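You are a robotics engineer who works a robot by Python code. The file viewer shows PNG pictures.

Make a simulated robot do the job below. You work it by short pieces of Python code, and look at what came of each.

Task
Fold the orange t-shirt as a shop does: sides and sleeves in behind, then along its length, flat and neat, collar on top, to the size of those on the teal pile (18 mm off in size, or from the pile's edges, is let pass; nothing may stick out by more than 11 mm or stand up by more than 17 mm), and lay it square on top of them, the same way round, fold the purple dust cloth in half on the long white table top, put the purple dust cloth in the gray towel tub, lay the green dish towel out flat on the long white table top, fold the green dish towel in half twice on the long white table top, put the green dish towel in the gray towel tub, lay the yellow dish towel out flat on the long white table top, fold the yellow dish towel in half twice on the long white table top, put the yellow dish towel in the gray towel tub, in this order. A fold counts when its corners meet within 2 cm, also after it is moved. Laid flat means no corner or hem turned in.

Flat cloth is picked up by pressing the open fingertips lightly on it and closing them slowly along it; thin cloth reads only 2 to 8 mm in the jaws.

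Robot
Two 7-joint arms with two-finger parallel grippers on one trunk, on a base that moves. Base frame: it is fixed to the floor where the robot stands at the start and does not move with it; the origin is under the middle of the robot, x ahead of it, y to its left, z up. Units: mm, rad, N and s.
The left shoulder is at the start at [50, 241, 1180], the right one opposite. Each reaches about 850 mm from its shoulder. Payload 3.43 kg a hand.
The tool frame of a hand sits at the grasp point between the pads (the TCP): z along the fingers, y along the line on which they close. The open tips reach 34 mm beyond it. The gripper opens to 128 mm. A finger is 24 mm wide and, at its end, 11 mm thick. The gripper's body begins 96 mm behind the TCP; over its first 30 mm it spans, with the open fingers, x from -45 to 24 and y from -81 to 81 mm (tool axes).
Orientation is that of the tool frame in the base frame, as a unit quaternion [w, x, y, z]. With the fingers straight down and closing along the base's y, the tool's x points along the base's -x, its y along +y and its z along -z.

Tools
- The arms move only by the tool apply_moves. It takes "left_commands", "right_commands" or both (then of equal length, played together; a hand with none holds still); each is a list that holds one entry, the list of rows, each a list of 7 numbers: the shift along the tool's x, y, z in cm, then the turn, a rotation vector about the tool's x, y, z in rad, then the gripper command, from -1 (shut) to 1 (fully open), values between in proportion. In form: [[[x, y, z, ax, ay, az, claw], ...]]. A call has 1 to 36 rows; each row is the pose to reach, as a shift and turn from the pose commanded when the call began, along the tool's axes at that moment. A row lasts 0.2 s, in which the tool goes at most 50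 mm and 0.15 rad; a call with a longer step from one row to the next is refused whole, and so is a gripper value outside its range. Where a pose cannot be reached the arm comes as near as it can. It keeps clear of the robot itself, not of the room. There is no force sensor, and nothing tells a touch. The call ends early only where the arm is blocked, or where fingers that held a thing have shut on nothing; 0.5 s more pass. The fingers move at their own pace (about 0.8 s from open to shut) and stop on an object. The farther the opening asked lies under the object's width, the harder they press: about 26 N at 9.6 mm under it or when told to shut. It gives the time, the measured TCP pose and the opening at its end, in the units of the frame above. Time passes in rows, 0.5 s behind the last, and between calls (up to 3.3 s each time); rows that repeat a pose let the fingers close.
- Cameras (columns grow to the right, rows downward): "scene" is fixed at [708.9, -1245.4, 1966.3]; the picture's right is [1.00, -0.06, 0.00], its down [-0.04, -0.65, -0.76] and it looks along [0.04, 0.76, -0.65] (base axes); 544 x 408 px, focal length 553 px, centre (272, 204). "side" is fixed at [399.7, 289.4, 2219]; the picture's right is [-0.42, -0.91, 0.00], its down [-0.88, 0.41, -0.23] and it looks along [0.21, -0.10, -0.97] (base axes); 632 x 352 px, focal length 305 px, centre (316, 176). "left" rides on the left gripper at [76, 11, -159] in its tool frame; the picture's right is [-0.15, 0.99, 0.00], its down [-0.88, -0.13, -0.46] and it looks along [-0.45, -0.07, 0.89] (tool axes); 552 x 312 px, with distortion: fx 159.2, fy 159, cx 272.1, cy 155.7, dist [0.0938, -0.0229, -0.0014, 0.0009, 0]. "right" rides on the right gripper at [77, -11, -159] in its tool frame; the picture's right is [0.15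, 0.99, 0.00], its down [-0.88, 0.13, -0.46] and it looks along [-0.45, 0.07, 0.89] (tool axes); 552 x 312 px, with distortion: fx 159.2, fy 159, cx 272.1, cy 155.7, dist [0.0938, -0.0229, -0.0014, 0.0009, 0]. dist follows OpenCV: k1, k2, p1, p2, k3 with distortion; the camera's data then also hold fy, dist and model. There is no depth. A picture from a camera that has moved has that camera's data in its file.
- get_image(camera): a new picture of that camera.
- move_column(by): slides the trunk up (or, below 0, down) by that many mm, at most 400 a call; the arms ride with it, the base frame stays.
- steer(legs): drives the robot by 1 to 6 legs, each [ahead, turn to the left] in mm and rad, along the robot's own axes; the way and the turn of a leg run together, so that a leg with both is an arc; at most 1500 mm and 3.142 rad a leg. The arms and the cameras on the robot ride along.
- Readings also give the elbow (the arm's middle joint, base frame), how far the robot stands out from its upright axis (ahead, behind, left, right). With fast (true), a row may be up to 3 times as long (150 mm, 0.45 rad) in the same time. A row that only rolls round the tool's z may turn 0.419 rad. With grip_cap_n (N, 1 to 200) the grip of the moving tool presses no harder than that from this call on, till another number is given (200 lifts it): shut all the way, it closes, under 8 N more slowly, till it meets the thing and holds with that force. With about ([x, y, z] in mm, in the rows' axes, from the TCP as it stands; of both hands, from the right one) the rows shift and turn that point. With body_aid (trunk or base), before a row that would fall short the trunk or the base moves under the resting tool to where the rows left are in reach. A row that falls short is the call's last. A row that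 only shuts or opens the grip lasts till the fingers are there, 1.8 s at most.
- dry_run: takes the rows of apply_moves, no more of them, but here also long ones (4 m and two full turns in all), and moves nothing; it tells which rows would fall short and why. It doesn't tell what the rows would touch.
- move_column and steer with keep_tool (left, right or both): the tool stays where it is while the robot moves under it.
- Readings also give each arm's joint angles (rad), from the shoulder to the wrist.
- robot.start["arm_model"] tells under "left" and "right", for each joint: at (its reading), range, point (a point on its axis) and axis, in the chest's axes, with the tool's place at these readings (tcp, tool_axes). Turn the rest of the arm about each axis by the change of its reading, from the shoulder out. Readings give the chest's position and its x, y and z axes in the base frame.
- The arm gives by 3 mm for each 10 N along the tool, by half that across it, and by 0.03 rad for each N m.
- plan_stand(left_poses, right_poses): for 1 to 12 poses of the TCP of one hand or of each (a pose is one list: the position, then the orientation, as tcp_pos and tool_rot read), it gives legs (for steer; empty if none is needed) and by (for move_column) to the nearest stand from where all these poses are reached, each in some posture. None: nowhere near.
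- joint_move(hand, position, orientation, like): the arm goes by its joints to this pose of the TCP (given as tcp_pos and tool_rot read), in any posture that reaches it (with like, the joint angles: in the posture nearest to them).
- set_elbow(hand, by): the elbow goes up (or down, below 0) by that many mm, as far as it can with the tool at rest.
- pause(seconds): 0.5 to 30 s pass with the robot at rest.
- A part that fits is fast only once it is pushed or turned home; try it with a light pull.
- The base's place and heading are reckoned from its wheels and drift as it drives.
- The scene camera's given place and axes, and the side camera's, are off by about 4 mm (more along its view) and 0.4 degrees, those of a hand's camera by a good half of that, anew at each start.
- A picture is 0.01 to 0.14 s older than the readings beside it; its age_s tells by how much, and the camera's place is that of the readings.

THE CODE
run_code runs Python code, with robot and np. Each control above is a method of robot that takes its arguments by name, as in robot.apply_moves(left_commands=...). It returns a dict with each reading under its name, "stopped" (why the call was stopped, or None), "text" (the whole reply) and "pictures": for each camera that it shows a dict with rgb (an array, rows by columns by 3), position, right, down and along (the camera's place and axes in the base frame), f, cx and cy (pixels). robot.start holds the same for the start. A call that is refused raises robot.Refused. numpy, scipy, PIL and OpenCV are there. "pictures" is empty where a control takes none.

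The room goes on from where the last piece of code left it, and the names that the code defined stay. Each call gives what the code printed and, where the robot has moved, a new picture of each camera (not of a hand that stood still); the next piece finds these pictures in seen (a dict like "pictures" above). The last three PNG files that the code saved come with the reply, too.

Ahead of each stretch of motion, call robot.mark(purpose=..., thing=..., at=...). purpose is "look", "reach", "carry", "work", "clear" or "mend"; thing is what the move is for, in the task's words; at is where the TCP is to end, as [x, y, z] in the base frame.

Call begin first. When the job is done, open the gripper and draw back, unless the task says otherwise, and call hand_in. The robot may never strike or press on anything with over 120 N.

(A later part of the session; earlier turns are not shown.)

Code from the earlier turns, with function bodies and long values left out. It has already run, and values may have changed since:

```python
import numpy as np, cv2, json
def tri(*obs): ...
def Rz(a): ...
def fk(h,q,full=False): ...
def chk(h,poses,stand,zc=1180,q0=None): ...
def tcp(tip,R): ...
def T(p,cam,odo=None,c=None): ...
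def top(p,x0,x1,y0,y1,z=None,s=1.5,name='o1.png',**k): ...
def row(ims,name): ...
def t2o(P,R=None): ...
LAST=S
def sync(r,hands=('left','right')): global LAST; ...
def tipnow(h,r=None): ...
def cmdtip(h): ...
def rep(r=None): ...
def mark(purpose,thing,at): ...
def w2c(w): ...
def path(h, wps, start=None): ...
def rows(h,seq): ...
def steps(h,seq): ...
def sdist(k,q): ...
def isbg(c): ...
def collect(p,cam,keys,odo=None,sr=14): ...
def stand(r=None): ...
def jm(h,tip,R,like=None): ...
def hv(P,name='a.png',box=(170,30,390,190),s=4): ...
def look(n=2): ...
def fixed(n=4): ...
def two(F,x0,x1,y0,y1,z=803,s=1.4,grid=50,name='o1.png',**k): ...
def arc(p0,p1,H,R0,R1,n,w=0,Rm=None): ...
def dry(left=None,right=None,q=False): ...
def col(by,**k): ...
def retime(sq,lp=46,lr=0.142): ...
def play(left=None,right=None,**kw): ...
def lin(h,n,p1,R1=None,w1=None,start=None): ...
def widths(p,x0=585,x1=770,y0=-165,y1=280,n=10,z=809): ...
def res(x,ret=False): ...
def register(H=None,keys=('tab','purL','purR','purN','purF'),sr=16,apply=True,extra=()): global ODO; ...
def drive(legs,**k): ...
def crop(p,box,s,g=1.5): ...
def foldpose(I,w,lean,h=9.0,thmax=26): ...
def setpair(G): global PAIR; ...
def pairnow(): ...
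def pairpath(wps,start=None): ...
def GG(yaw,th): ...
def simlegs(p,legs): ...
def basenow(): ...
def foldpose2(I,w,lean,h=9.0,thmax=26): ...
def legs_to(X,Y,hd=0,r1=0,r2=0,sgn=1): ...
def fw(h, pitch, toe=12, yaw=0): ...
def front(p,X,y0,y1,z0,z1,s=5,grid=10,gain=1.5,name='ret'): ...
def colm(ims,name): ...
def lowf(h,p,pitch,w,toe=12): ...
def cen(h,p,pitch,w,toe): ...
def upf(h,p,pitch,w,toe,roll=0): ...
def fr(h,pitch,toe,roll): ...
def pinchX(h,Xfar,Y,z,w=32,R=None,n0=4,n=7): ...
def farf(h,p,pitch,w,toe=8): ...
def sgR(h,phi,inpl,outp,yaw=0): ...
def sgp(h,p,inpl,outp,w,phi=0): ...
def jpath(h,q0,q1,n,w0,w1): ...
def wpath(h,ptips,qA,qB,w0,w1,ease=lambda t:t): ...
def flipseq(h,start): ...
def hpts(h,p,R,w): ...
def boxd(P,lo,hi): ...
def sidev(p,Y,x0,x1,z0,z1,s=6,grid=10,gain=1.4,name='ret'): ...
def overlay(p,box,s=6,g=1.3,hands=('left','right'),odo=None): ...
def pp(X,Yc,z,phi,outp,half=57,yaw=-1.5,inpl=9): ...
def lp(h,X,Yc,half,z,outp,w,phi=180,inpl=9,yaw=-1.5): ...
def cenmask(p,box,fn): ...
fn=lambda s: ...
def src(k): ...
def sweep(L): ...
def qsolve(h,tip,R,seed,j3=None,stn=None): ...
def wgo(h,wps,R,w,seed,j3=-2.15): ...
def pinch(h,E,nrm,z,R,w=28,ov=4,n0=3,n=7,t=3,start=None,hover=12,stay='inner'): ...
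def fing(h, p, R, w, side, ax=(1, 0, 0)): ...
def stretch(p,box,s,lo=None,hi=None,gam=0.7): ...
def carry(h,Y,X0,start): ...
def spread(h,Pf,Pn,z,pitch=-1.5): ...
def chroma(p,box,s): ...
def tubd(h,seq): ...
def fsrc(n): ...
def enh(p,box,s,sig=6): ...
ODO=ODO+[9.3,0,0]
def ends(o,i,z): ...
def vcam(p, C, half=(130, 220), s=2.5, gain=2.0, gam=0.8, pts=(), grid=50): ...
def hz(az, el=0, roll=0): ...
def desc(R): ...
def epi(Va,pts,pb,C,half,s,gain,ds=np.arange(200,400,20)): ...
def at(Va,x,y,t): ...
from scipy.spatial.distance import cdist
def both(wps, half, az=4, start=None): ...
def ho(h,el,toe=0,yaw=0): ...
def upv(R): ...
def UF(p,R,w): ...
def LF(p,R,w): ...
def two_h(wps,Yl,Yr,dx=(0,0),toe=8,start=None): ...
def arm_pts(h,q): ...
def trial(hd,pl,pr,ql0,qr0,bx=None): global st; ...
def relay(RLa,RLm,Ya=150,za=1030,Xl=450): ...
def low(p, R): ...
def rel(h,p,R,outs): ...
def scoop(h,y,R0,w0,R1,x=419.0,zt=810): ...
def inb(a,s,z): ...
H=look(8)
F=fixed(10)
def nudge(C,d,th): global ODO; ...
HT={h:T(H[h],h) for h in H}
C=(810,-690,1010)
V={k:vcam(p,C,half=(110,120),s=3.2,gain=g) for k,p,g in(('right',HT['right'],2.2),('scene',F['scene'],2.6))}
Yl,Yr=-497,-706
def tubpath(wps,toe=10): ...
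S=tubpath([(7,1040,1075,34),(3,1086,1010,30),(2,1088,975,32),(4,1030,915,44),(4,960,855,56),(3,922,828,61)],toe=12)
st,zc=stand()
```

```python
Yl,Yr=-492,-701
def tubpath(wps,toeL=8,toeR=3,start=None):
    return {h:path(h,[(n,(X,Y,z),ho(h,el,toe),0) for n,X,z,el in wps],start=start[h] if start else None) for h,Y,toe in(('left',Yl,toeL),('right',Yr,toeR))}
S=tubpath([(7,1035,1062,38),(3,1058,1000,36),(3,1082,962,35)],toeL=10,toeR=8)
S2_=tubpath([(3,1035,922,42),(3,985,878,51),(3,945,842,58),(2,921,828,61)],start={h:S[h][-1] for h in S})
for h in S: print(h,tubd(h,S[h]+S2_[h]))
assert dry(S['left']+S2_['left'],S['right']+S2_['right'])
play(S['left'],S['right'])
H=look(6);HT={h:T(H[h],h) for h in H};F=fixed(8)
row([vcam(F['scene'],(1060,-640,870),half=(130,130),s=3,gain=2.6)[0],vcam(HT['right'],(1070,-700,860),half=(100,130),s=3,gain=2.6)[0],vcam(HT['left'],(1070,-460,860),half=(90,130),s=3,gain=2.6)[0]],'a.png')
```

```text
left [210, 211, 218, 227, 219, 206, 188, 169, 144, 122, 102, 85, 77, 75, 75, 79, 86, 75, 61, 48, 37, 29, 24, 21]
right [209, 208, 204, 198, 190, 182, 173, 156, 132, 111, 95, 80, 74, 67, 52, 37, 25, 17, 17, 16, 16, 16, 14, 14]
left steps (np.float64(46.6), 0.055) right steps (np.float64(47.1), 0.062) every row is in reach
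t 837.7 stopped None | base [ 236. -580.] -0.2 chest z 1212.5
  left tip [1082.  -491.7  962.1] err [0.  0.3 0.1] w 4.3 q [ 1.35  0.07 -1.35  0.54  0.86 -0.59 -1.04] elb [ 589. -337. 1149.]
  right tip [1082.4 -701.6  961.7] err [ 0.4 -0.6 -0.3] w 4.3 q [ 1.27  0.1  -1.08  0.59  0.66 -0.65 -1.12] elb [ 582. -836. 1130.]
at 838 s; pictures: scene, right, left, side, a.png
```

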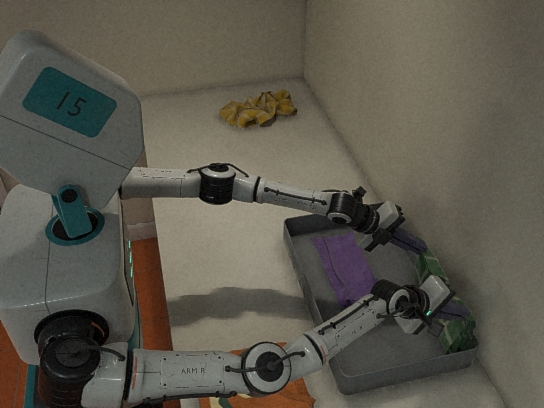

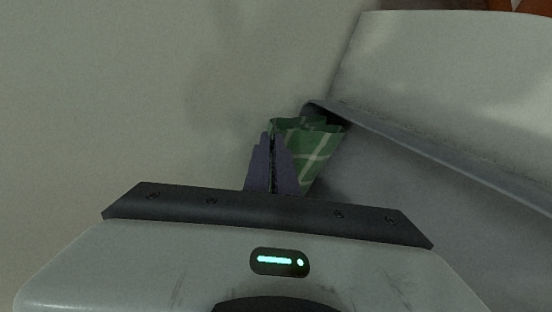

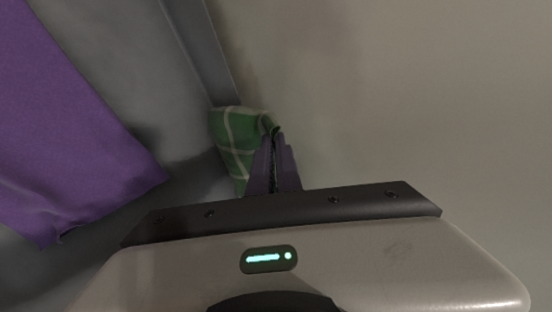

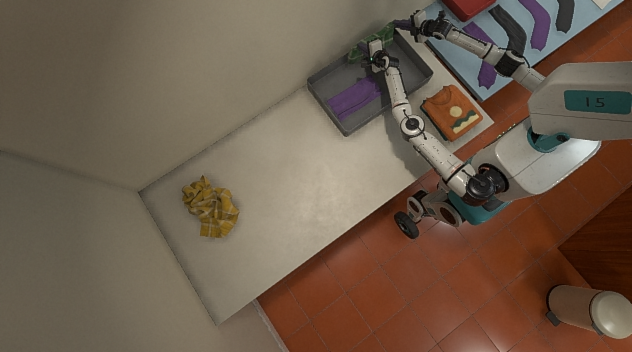

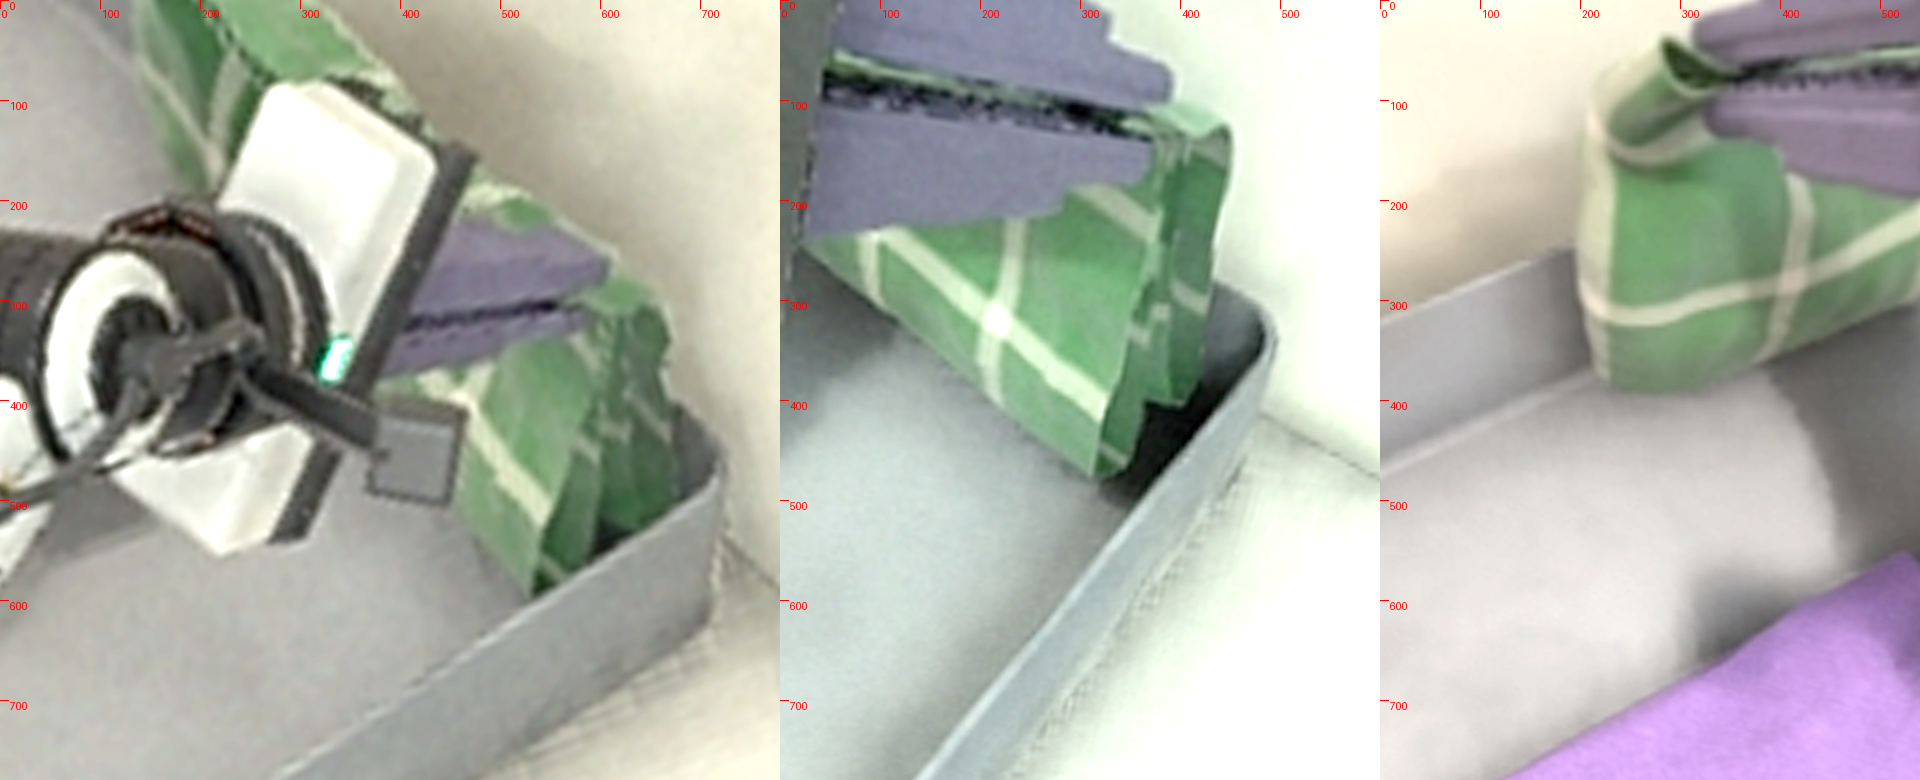

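```python
S2_=tubpath([(3,1035,926,42),(3,985,882,51),(3,945,845,58),(2,921,830,61)])
play(S2_['left'],S2_['right'])
H=look(6);HT={h:T(H[h],h) for h in H};F=fixed(8)
row([vcam(F['scene'],(990,-620,820),half=(150,130),s=2.6,gain=2.8)[0],vcam(HT['right'],(990,-710,815),half=(100,110),s=3,gain=2.8)[0],vcam(HT['left'],(970,-470,815),half=(90,110),s=3,gain=2.8)[0]],'a.png')
row([top(p,840,1130,-750,-400,z=812,s=2.4,name='ret',grid=20,gain=2.2) for p in(F['side'],F['scene'])],'b.png')
```

```text
t 840.9 stopped None | base [ 236. -580.] -0.3 chest z 1211.7
  left tip [ 921.  -491.2  830.1] err [-0.   0.8  0.1] w 4.3 q [ 1.22  0.28 -1.43  1.08  0.91 -1.06 -0.8 ] elb [ 571. -274. 1109.]
  right tip [ 921.1 -701.6  830.1] err [ 0.1 -0.6  0.1] w 4.3 q [ 1.07  0.28 -1.15  1.1   0.7  -1.19 -0.85] elb [ 552. -891. 1074.]
at 841 s; pictures: scene, right, left, side, a.png, b.png
```

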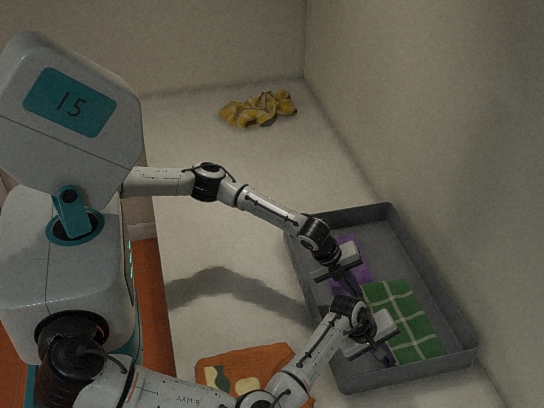

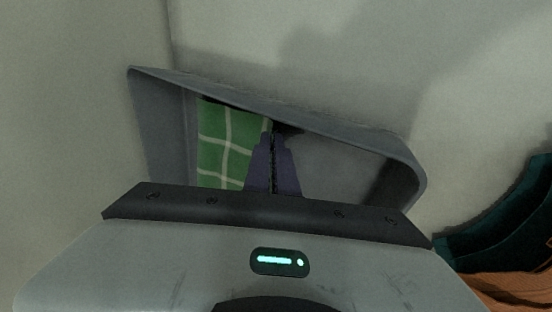

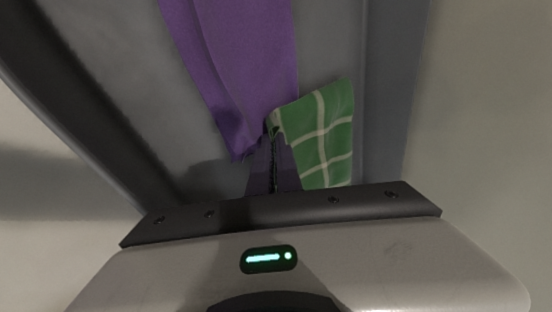

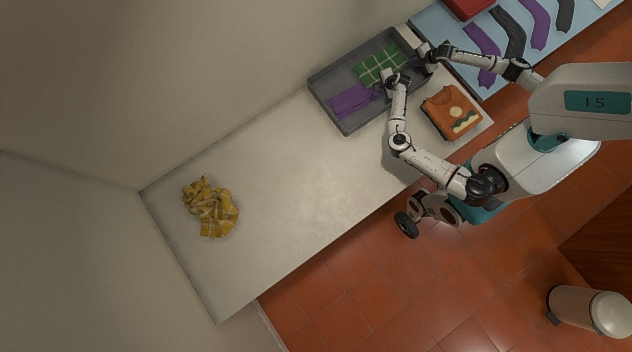

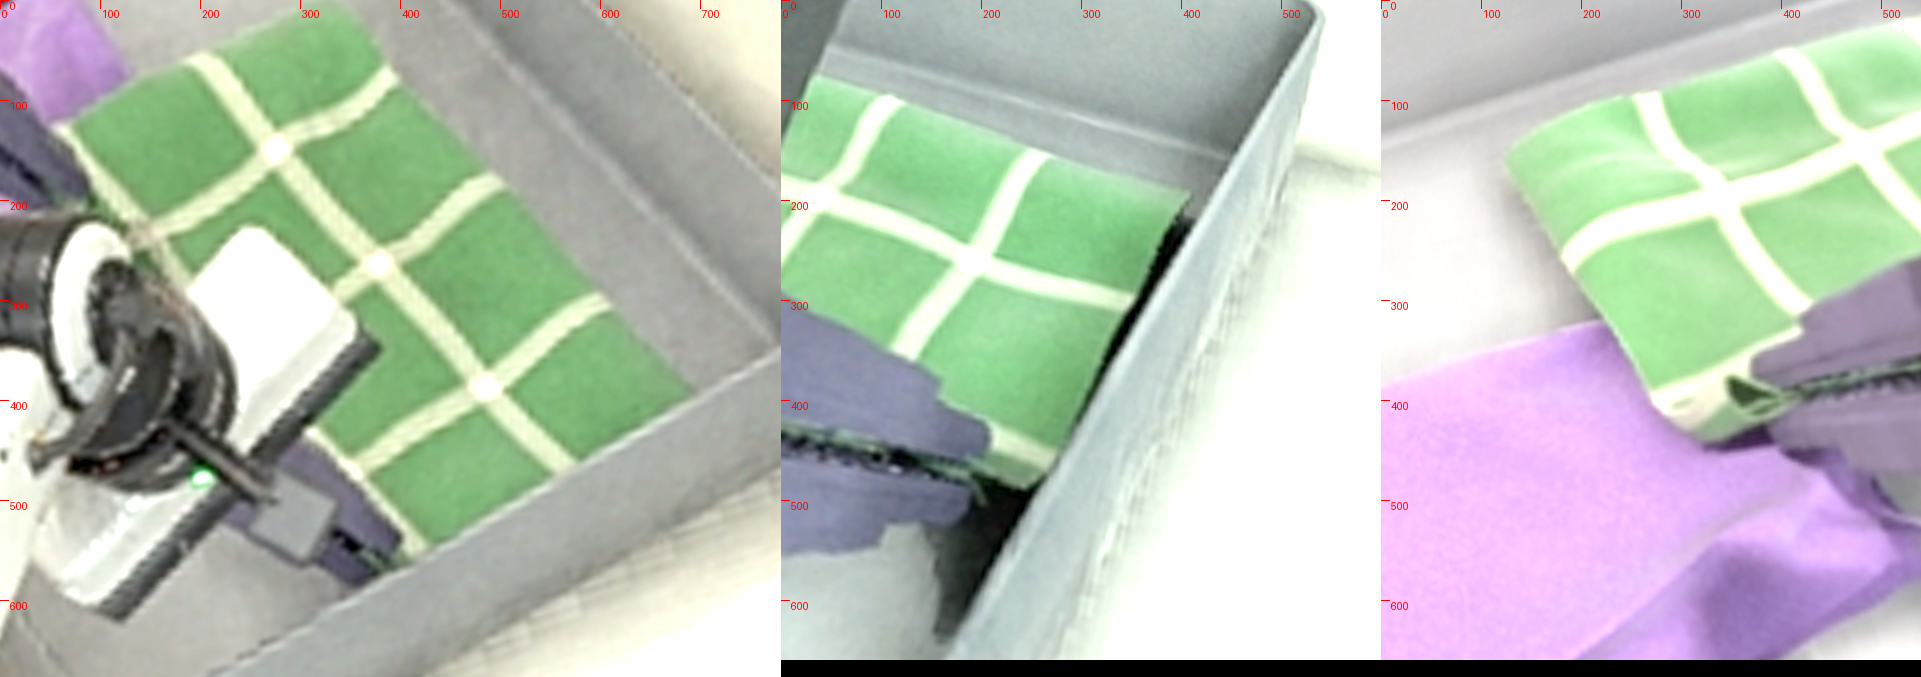

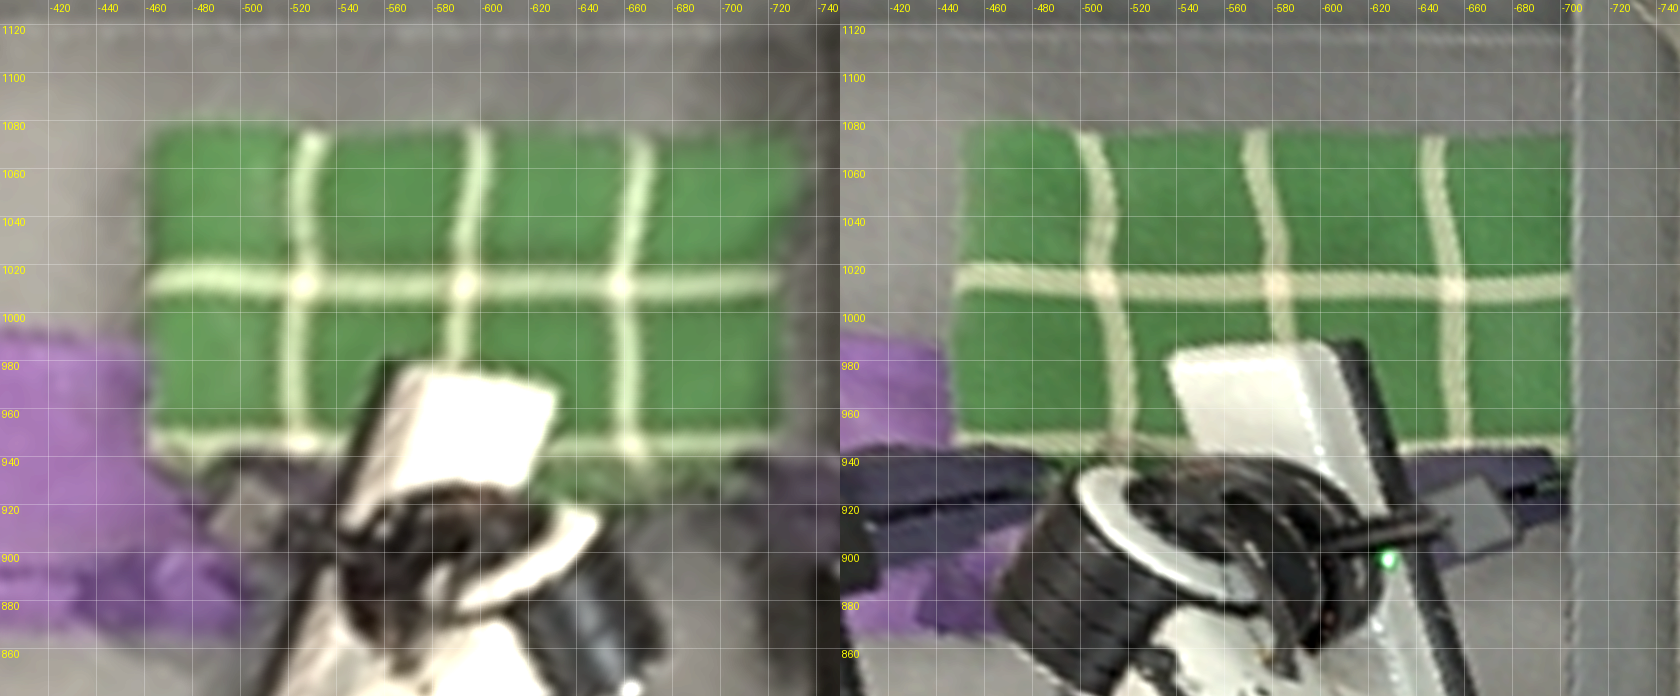

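```python
pl,RL=cmdtip('left');pr,RR=cmdtip('right')
pl=pl-upv(RL)*2;pr=pr-upv(RR)*2
l=rel('left',pl,RL,[(4,(-27,1,6),22),(4,(-52,2,55),26)])
rr=rel('right',pr,RR,[(4,(-27,2,4),22),(4,(-52,10,55),26)])
print(tubd('left',l),tubd('right',rr))
assert dry(l,rr)
mark('clear','green dish towel',tcp(*rr[-1][:2]))
play(l,rr)
H=look(10);HT={h:T(H[h],h) for h in H};F=fixed(10)
row([vcam(HT['right'],(920,-715,812),half=(70,70),s=6,gain=3.2)[0],vcam(HT['left'],(900,-490,812),half=(70,70),s=6,gain=2.8)[0]],'a.png')
row([top(p,840,1130,-750,-400,z=812,s=2.4,name='ret',grid=20,gain=2.2) for p in(F['side'],F['scene'])],'b.png')
```

```text
[24, 25, 26, 27, 27, 29, 31, 36, 33, 39, 47, 46] [14, 14, 14, 14, 14, 15, 15, 17, 19, 22, 25, 26]
left steps (np.float64(18.6), 0.0) right steps (np.float64(19.5), 0.0) every row is in reach
t 843.7 stopped None | base [ 236. -580.] -0.3 chest z 1211.7
  left tip [ 879.  -491.5  891.1] err [ 0.5 -0.2  0.7] w 24.3 q [ 1.29  0.41 -1.41  1.41  0.92 -1.24 -0.66] elb [ 567. -234. 1133.]
  right tip [ 879.1 -690.7  890.5] err [ 0.5 -0.2  0.2] w 26.2 q [ 1.09  0.37 -1.12  1.42  0.71 -1.4  -0.72] elb [ 548. -918. 1084.]
at 844 s; pictures: scene, right, left, side, a.png, b.png
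```

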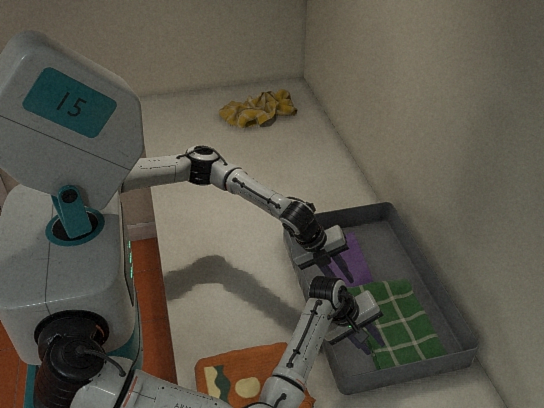

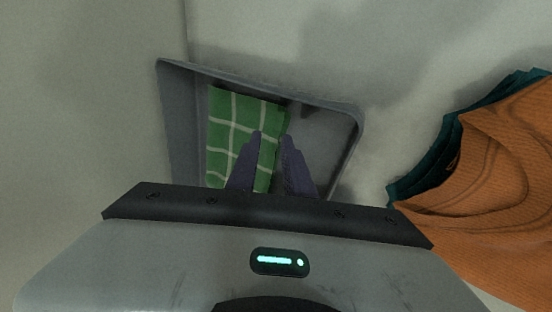

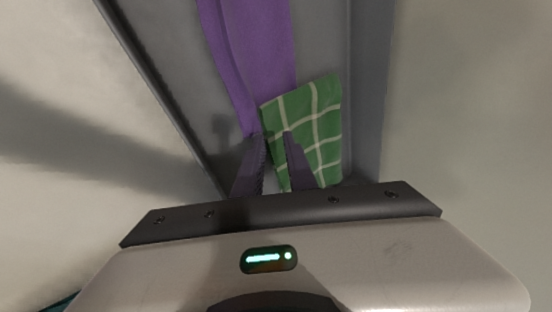

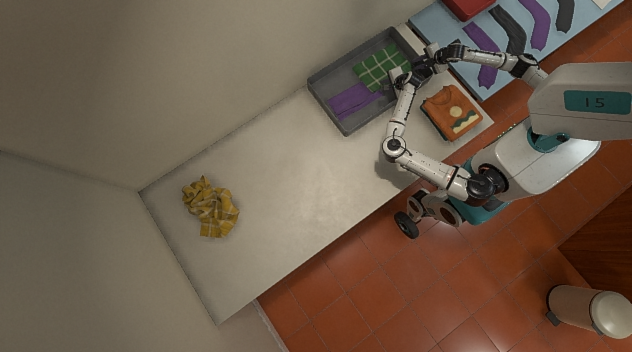

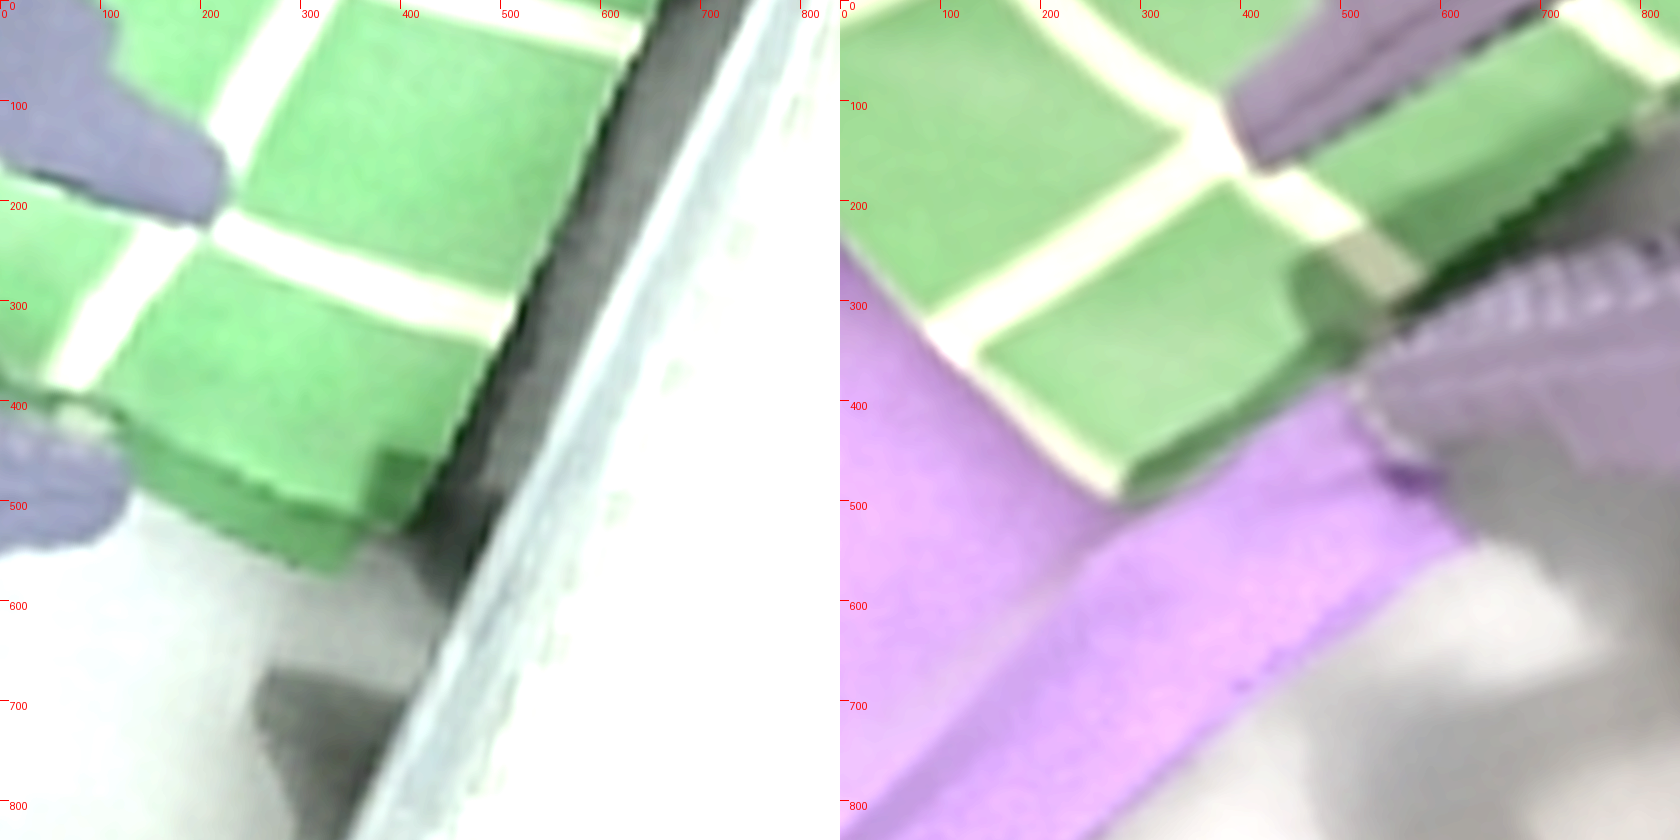

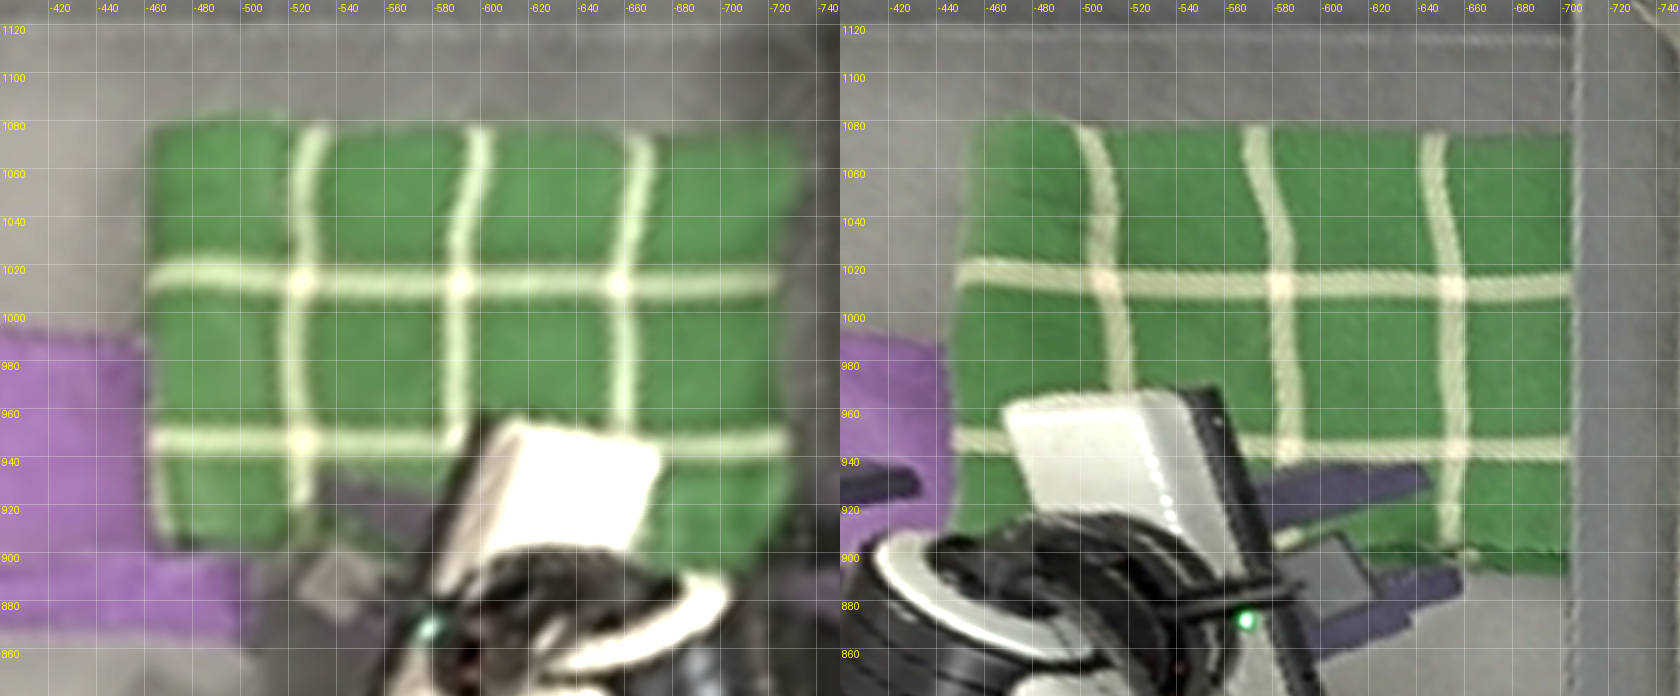

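```python
H=look(20);HT={h:T(H[h],h) for h in H};F=fixed(20)
row([top(HT['right'],870,940,-745,-675,z=809,s=12,name='ret',grid=10,gain=3.2),top(HT['left'],840,910,-535,-465,z=808,s=12,name='ret',grid=10,gain=2.6)],'a.png')
row([top(F['side'],860,940,-750,-670,z=809,s=8,name='ret',grid=10,gain=2.4),top(F['side'],840,920,-535,-455,z=808,s=8,name='ret',grid=10,gain=2.4),top(F['side'],840,920,-290,-210,z=808,s=8,name='ret',grid=10,gain=2.4)],'b.png')
print(np.round(HT['right']['position']),np.round(HT['left']['position']))
```

```text
[ 796. -772. 1065.] [ 804. -403. 1067.]
at 844 s; pictures: a.png, b.png
```

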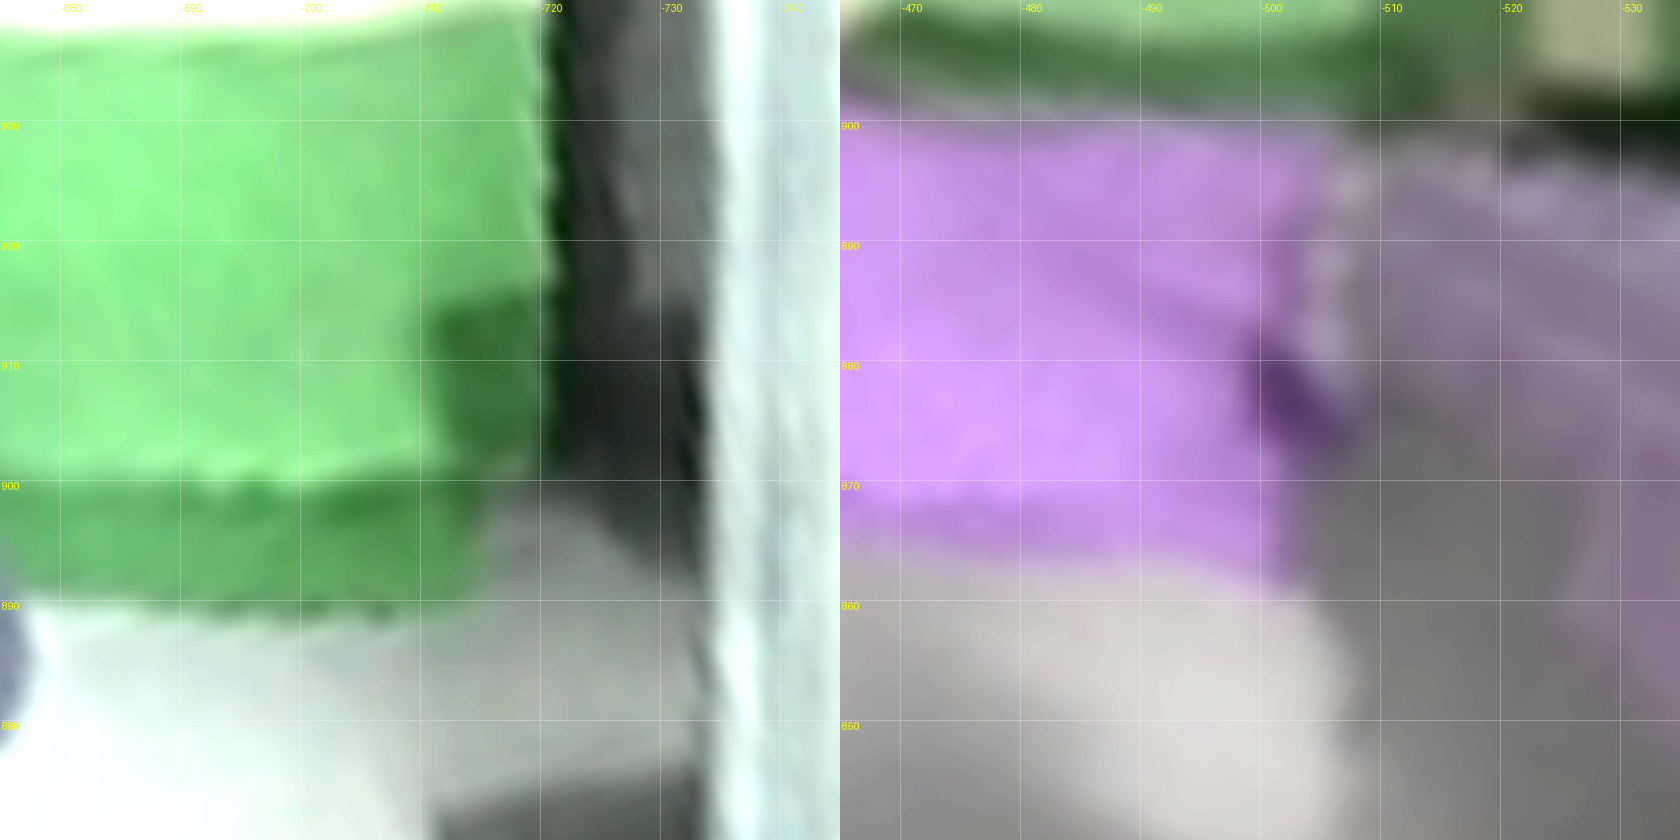

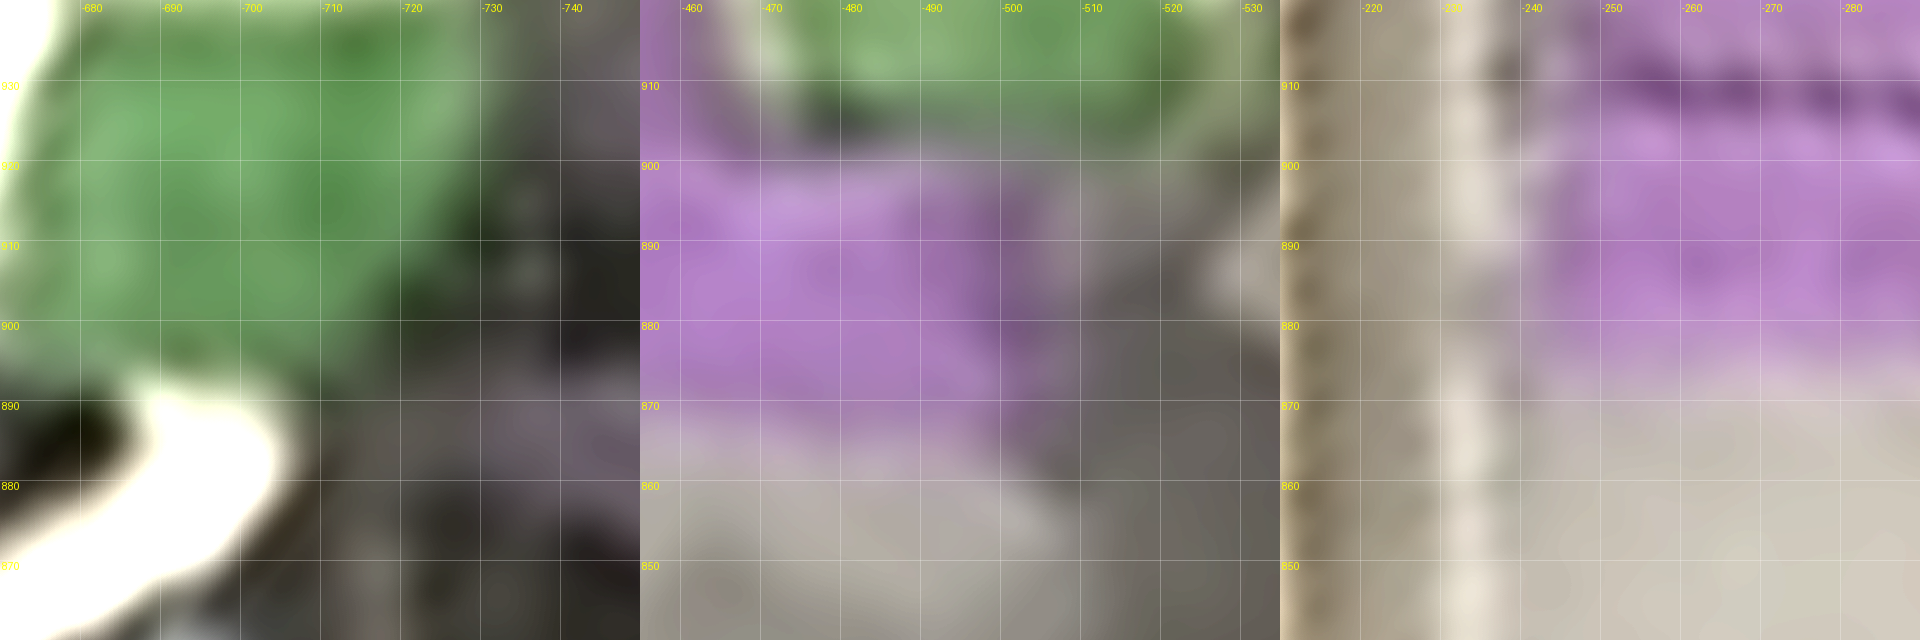

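```python
F=fixed(24)
two(F,690,1090,340,680,z=815,s=2.6,name='a.png',gain=1.7,grid=50)
row([stretch(F['scene'],(210,82,305,135),12,10,150),stretch(F['side'],(172,168,248,246),8,10,170)],'b.png')
```

```text
at 844 s; pictures: a.png, b.png
```

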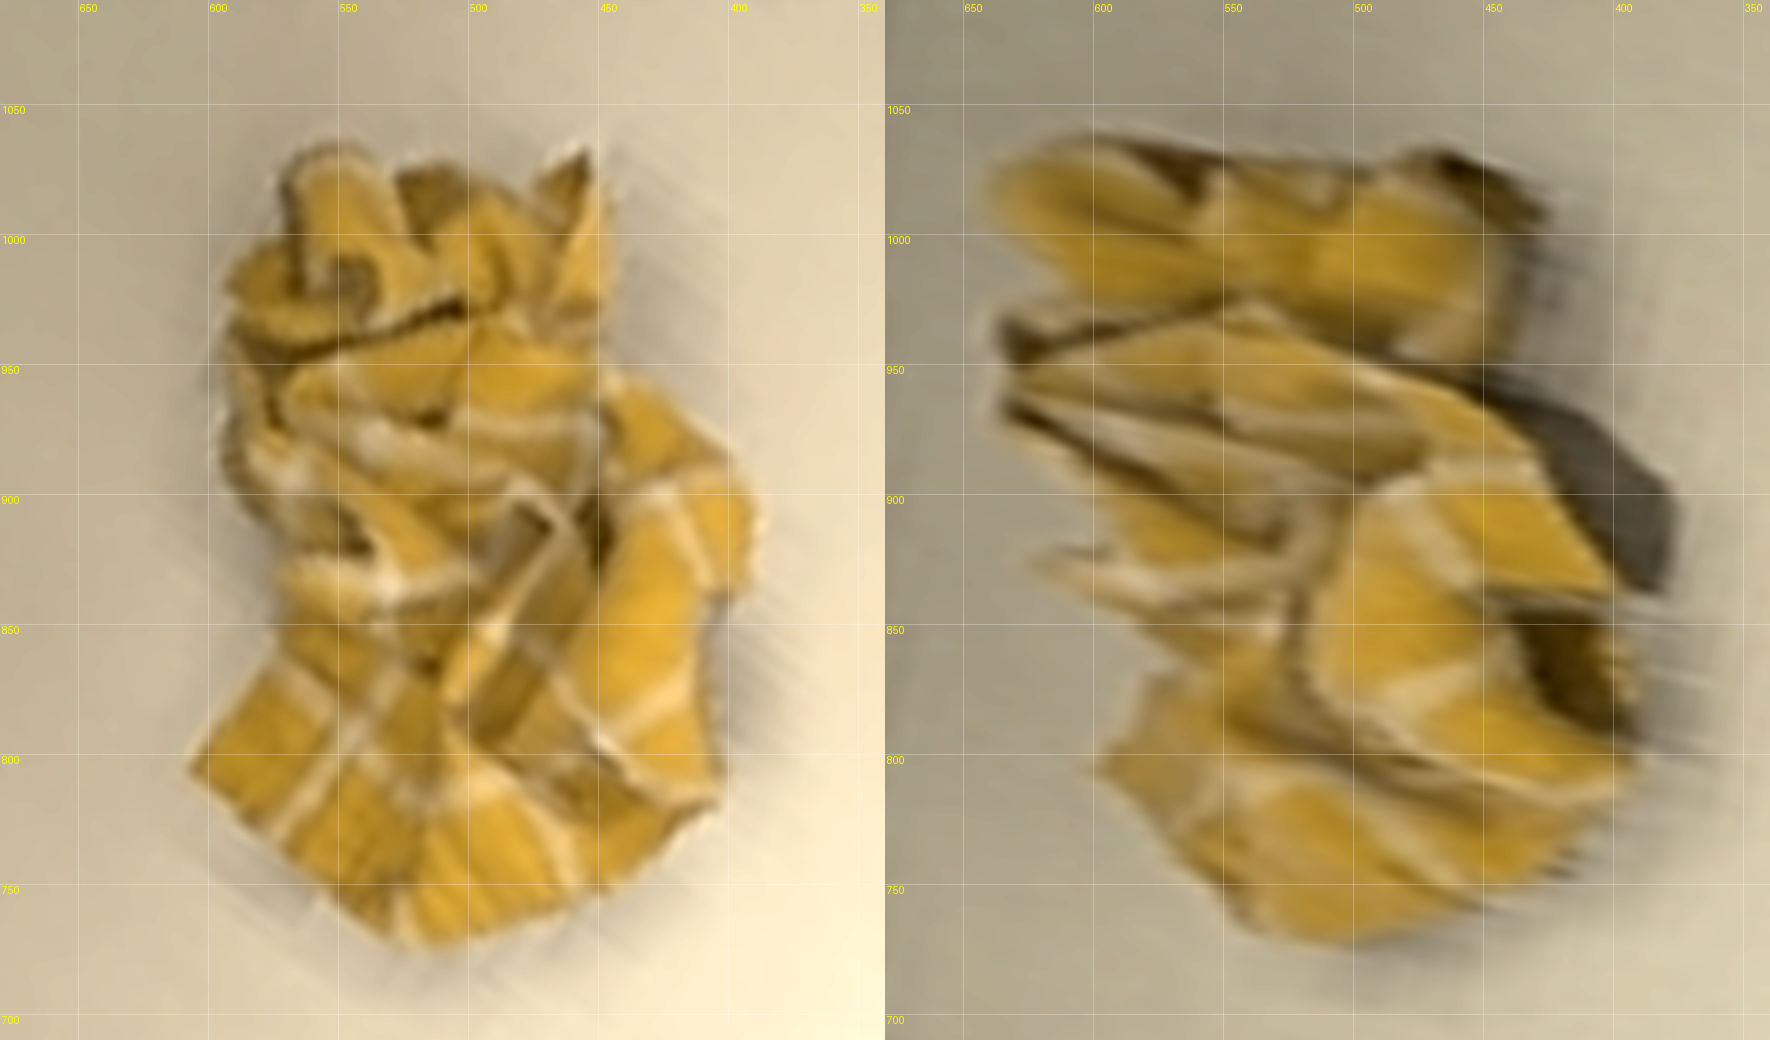

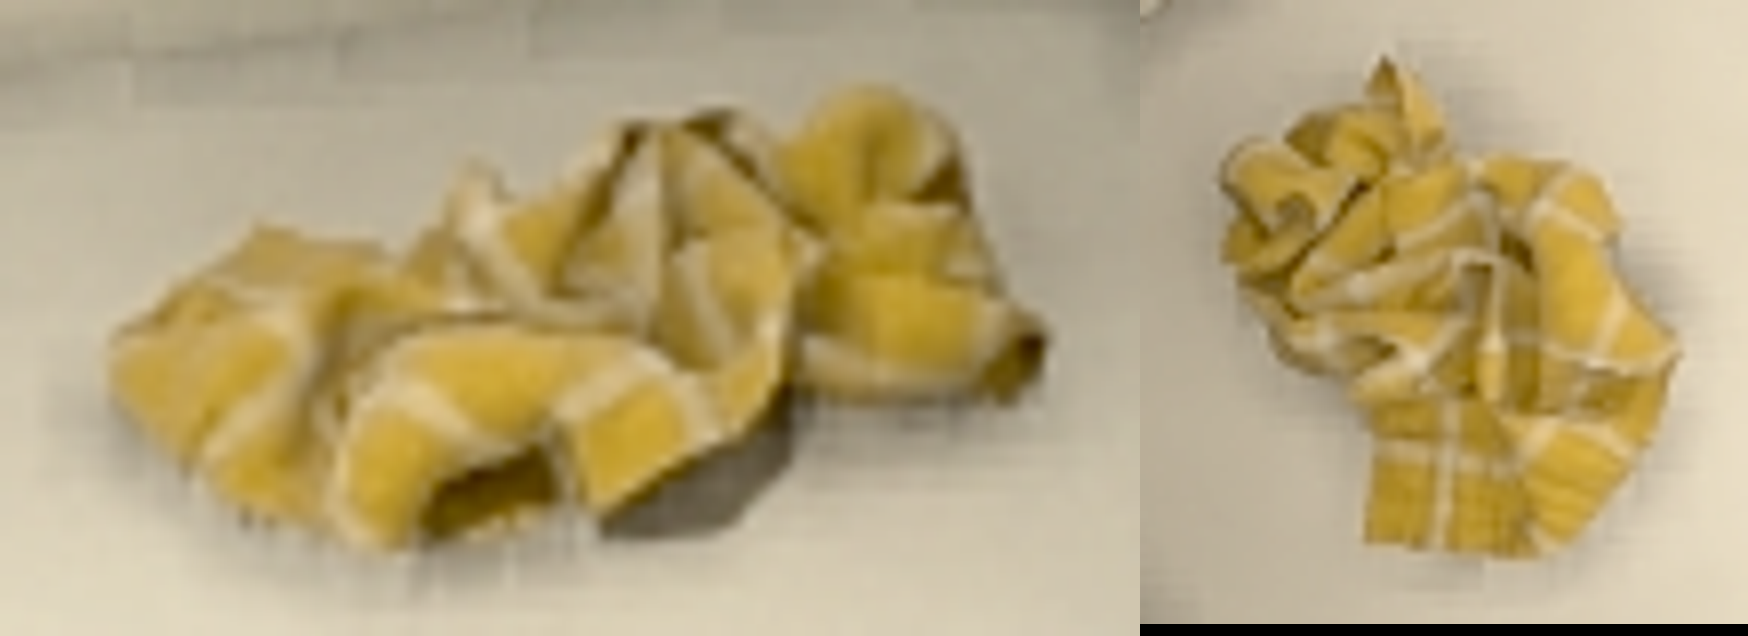

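```python
b=basenow();hd=np.degrees(b[2])
l=path('left',[(4,(850,-480,965),ho('left',63,6),28),(6,inb(500,170,1010),hz(50,72,-12),34)])
rr=path('right',[(4,(850,-688,965),ho('right',60,4),30),(6,inb(500,-120,1010),hz(15,50,60),50)])
print(tubd('left',l),tubd('right',rr));print(dry(l,rr))
st,zc=stand()
ql=chk('left',[(tcp(*l[-1][:2]),l[-1][1])],st,zc,LAST['left_joint angles'])[0];qr=chk('right',[(tcp(*rr[-1][:2]),rr[-1][1])],st,zc,LAST['right_joint angles'])[0]
Lg=legs_to(212,200,12,r1=-125,r2=110);print(np.round(Lg,2));sw=sweep(Lg);print(sw)
el=fk('left',ql,True)[2][3];print('elbow rel',el.round())
print([round(y+(Rz(np.radians(h))@el)[1]) for x,y,h in sw]);print([round(y+(Rz(np.radians(h))@[540,200,0])[1]) for x,y,h in sw])
print([l_ for l_ in LAST['text'].split('\n') if 'stands' in l_ or 'ahead' in l_])
stn=(212,200,12)
R=hz(50,76,0);_=chk('left',[(tcp((800,580,870),R),R),(tcp((800,580,803),R),R)],stn,zc,ql)
for R in(hz(20,40,45),hz(20,40,-45),hz(10,35,-40)): _=chk('right',[(tcp((878,400,826),R),R)],stn,zc,qr)
```

```text
[48, 58, 68, 78, 85, 95, 109, 123, 128, 130] [28, 40, 61, 76, 81, 89, 99, 113, 124, 128]
left steps (np.float64(28.9), 0.139) right steps (np.float64(28.9), 0.17) every row is in reach
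True
left [ 730. -421. 1042.] err 0.1 0.0 q [ 1.6   0.52 -1.44  1.73  1.34 -1.87 -0.89] elb [ 565. -204. 1223.]
right [ 714. -709. 1036.] err 0.0 0.0 q [ 1.17  0.78 -1.12  2.27  0.83 -1.54 -1.05] elb [  499. -1027.  1130.]
[[-194.78    1.56]
 [ 797.68    0.  ]
 [ 147.77   -1.34]]
[(204, -584, 15), (174, -597, 29), (148, -616, 44), (128, -641, 59), (115, -671, 74), (111, -703, 89), (113, -570, 89), (115, -437, 89), (118, -304, 89), (120, -171, 89), (123, -39, 89), (125, 94, 89), (128, 119, 76), (137, 142, 63), (150, 162, 50), (168, 179, 38), (189, 192, 25), (212, 200, 12)]
elbow rel [329. 377.  11.]
[-135, -108, -116, -165, -251, -367, -234, -101, 32, 165, 297, 430, 530, 606, 656, 679, 672, 637]
[-251, -160, -97, -75, -97, -160, -27, 106, 239, 372, 504, 637, 691, 714, 704, 669, 601, 508]
['stands out: [670.0, 280.0, 410.0, 410.0]']
left [795. 574. 903.] err 0.0 0.0 q [ 1.42  0.42 -1.54  0.96  1.24 -1.38 -1.89] elb [ 471.  611. 1167.]
left [795. 574. 836.] err 0.0 0.0 q [ 1.31  0.36 -1.57  0.85  1.21 -1.25 -1.91] elb [ 473.  594. 1135.]
right [854. 391. 848.] err 0.0 0.0 q [ 1.06 -0.03 -1.45  0.99  0.24 -0.94 -1.12] elb [ 570.   58. 1062.]
right [854. 391. 848.] err 0.0 0.0 q [ 1.27 -0.04 -1.85  0.98  0.48 -0.86 -2.43] elb [ 591.   67. 1114.]
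right [851. 395. 846.] err 0.2 0.0 q [ 1.22 -0.16 -1.87  0.87  0.36 -1.01 -2.15] elb [ 573.  100. 1101.]
at 844 s; pictures: scene, side
```

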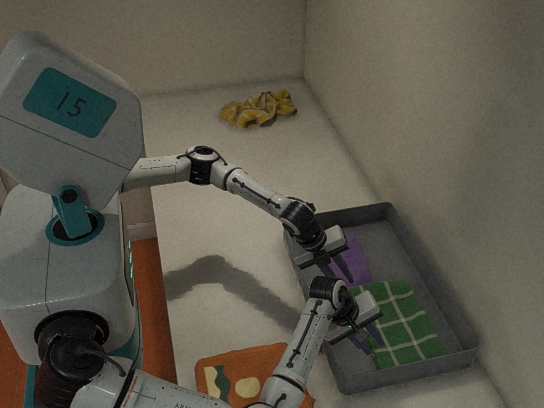

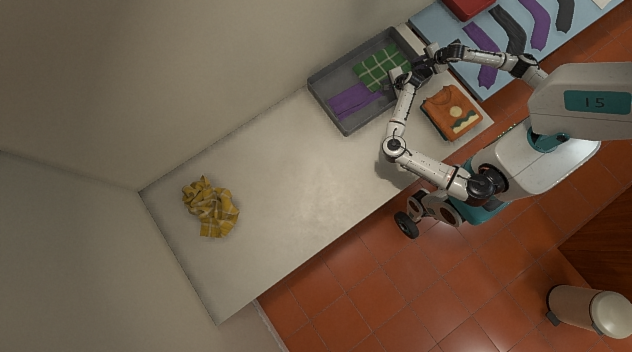

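```python
l=path('left',[(4,(850,-480,965),ho('left',63,6),28),(6,inb(485,135,1010),hz(44,70,-12),34)])
rr=path('right',[(4,(850,-688,965),ho('right',60,4),30),(6,inb(500,-130,1010),hz(12,50,50),50)])
print(min(round(cdist(hpts('left',*a),hpts('right',*b_)).min()) for a,b_ in zip(l,rr)))
assert dry(l,rr)
Lg=legs_to(212,172,12,r1=-125,r2=110);print(np.round(Lg,2))
mark('clear','gray towel tub',tcp(*rr[-1][:2]))
play(l,rr,show=False)
mark('reach','yellow dish towel',(795,574,836))
drive(Lg)
H=look(8);HT={h:T(H[h],h) for h in H};F=fixed(10)
row([overlay(F['side'],(170,140,340,300),5),overlay(F['scene'],(130,20,330,200),4.4)],'a.png')
```

```text
94
left steps (np.float64(29.7), 0.155) right steps (np.float64(29.4), 0.199) every row is in reach
[[-194.7     1.56]
 [ 769.67    0.  ]
 [ 147.7    -1.34]]
t 857.7 stopped None | base [207. 171.] 9.4 chest z 1211.8
  left tip [ 664.4  379.1 1010.1] err [0. 0. 0.] w 34.4 q [ 1.69  0.45 -1.54  1.79  1.38 -1.8  -0.86] elb [ 478.  574. 1245.]
  right tip [ 723.1  119.9 1010.2] err [0. 0. 0.] w 50.2 q [ 1.21  0.8  -1.16  2.27  0.83 -1.55 -1.16] elb [ 544. -233. 1138.]
at 858 s; pictures: scene, right, left, side, a.png
```

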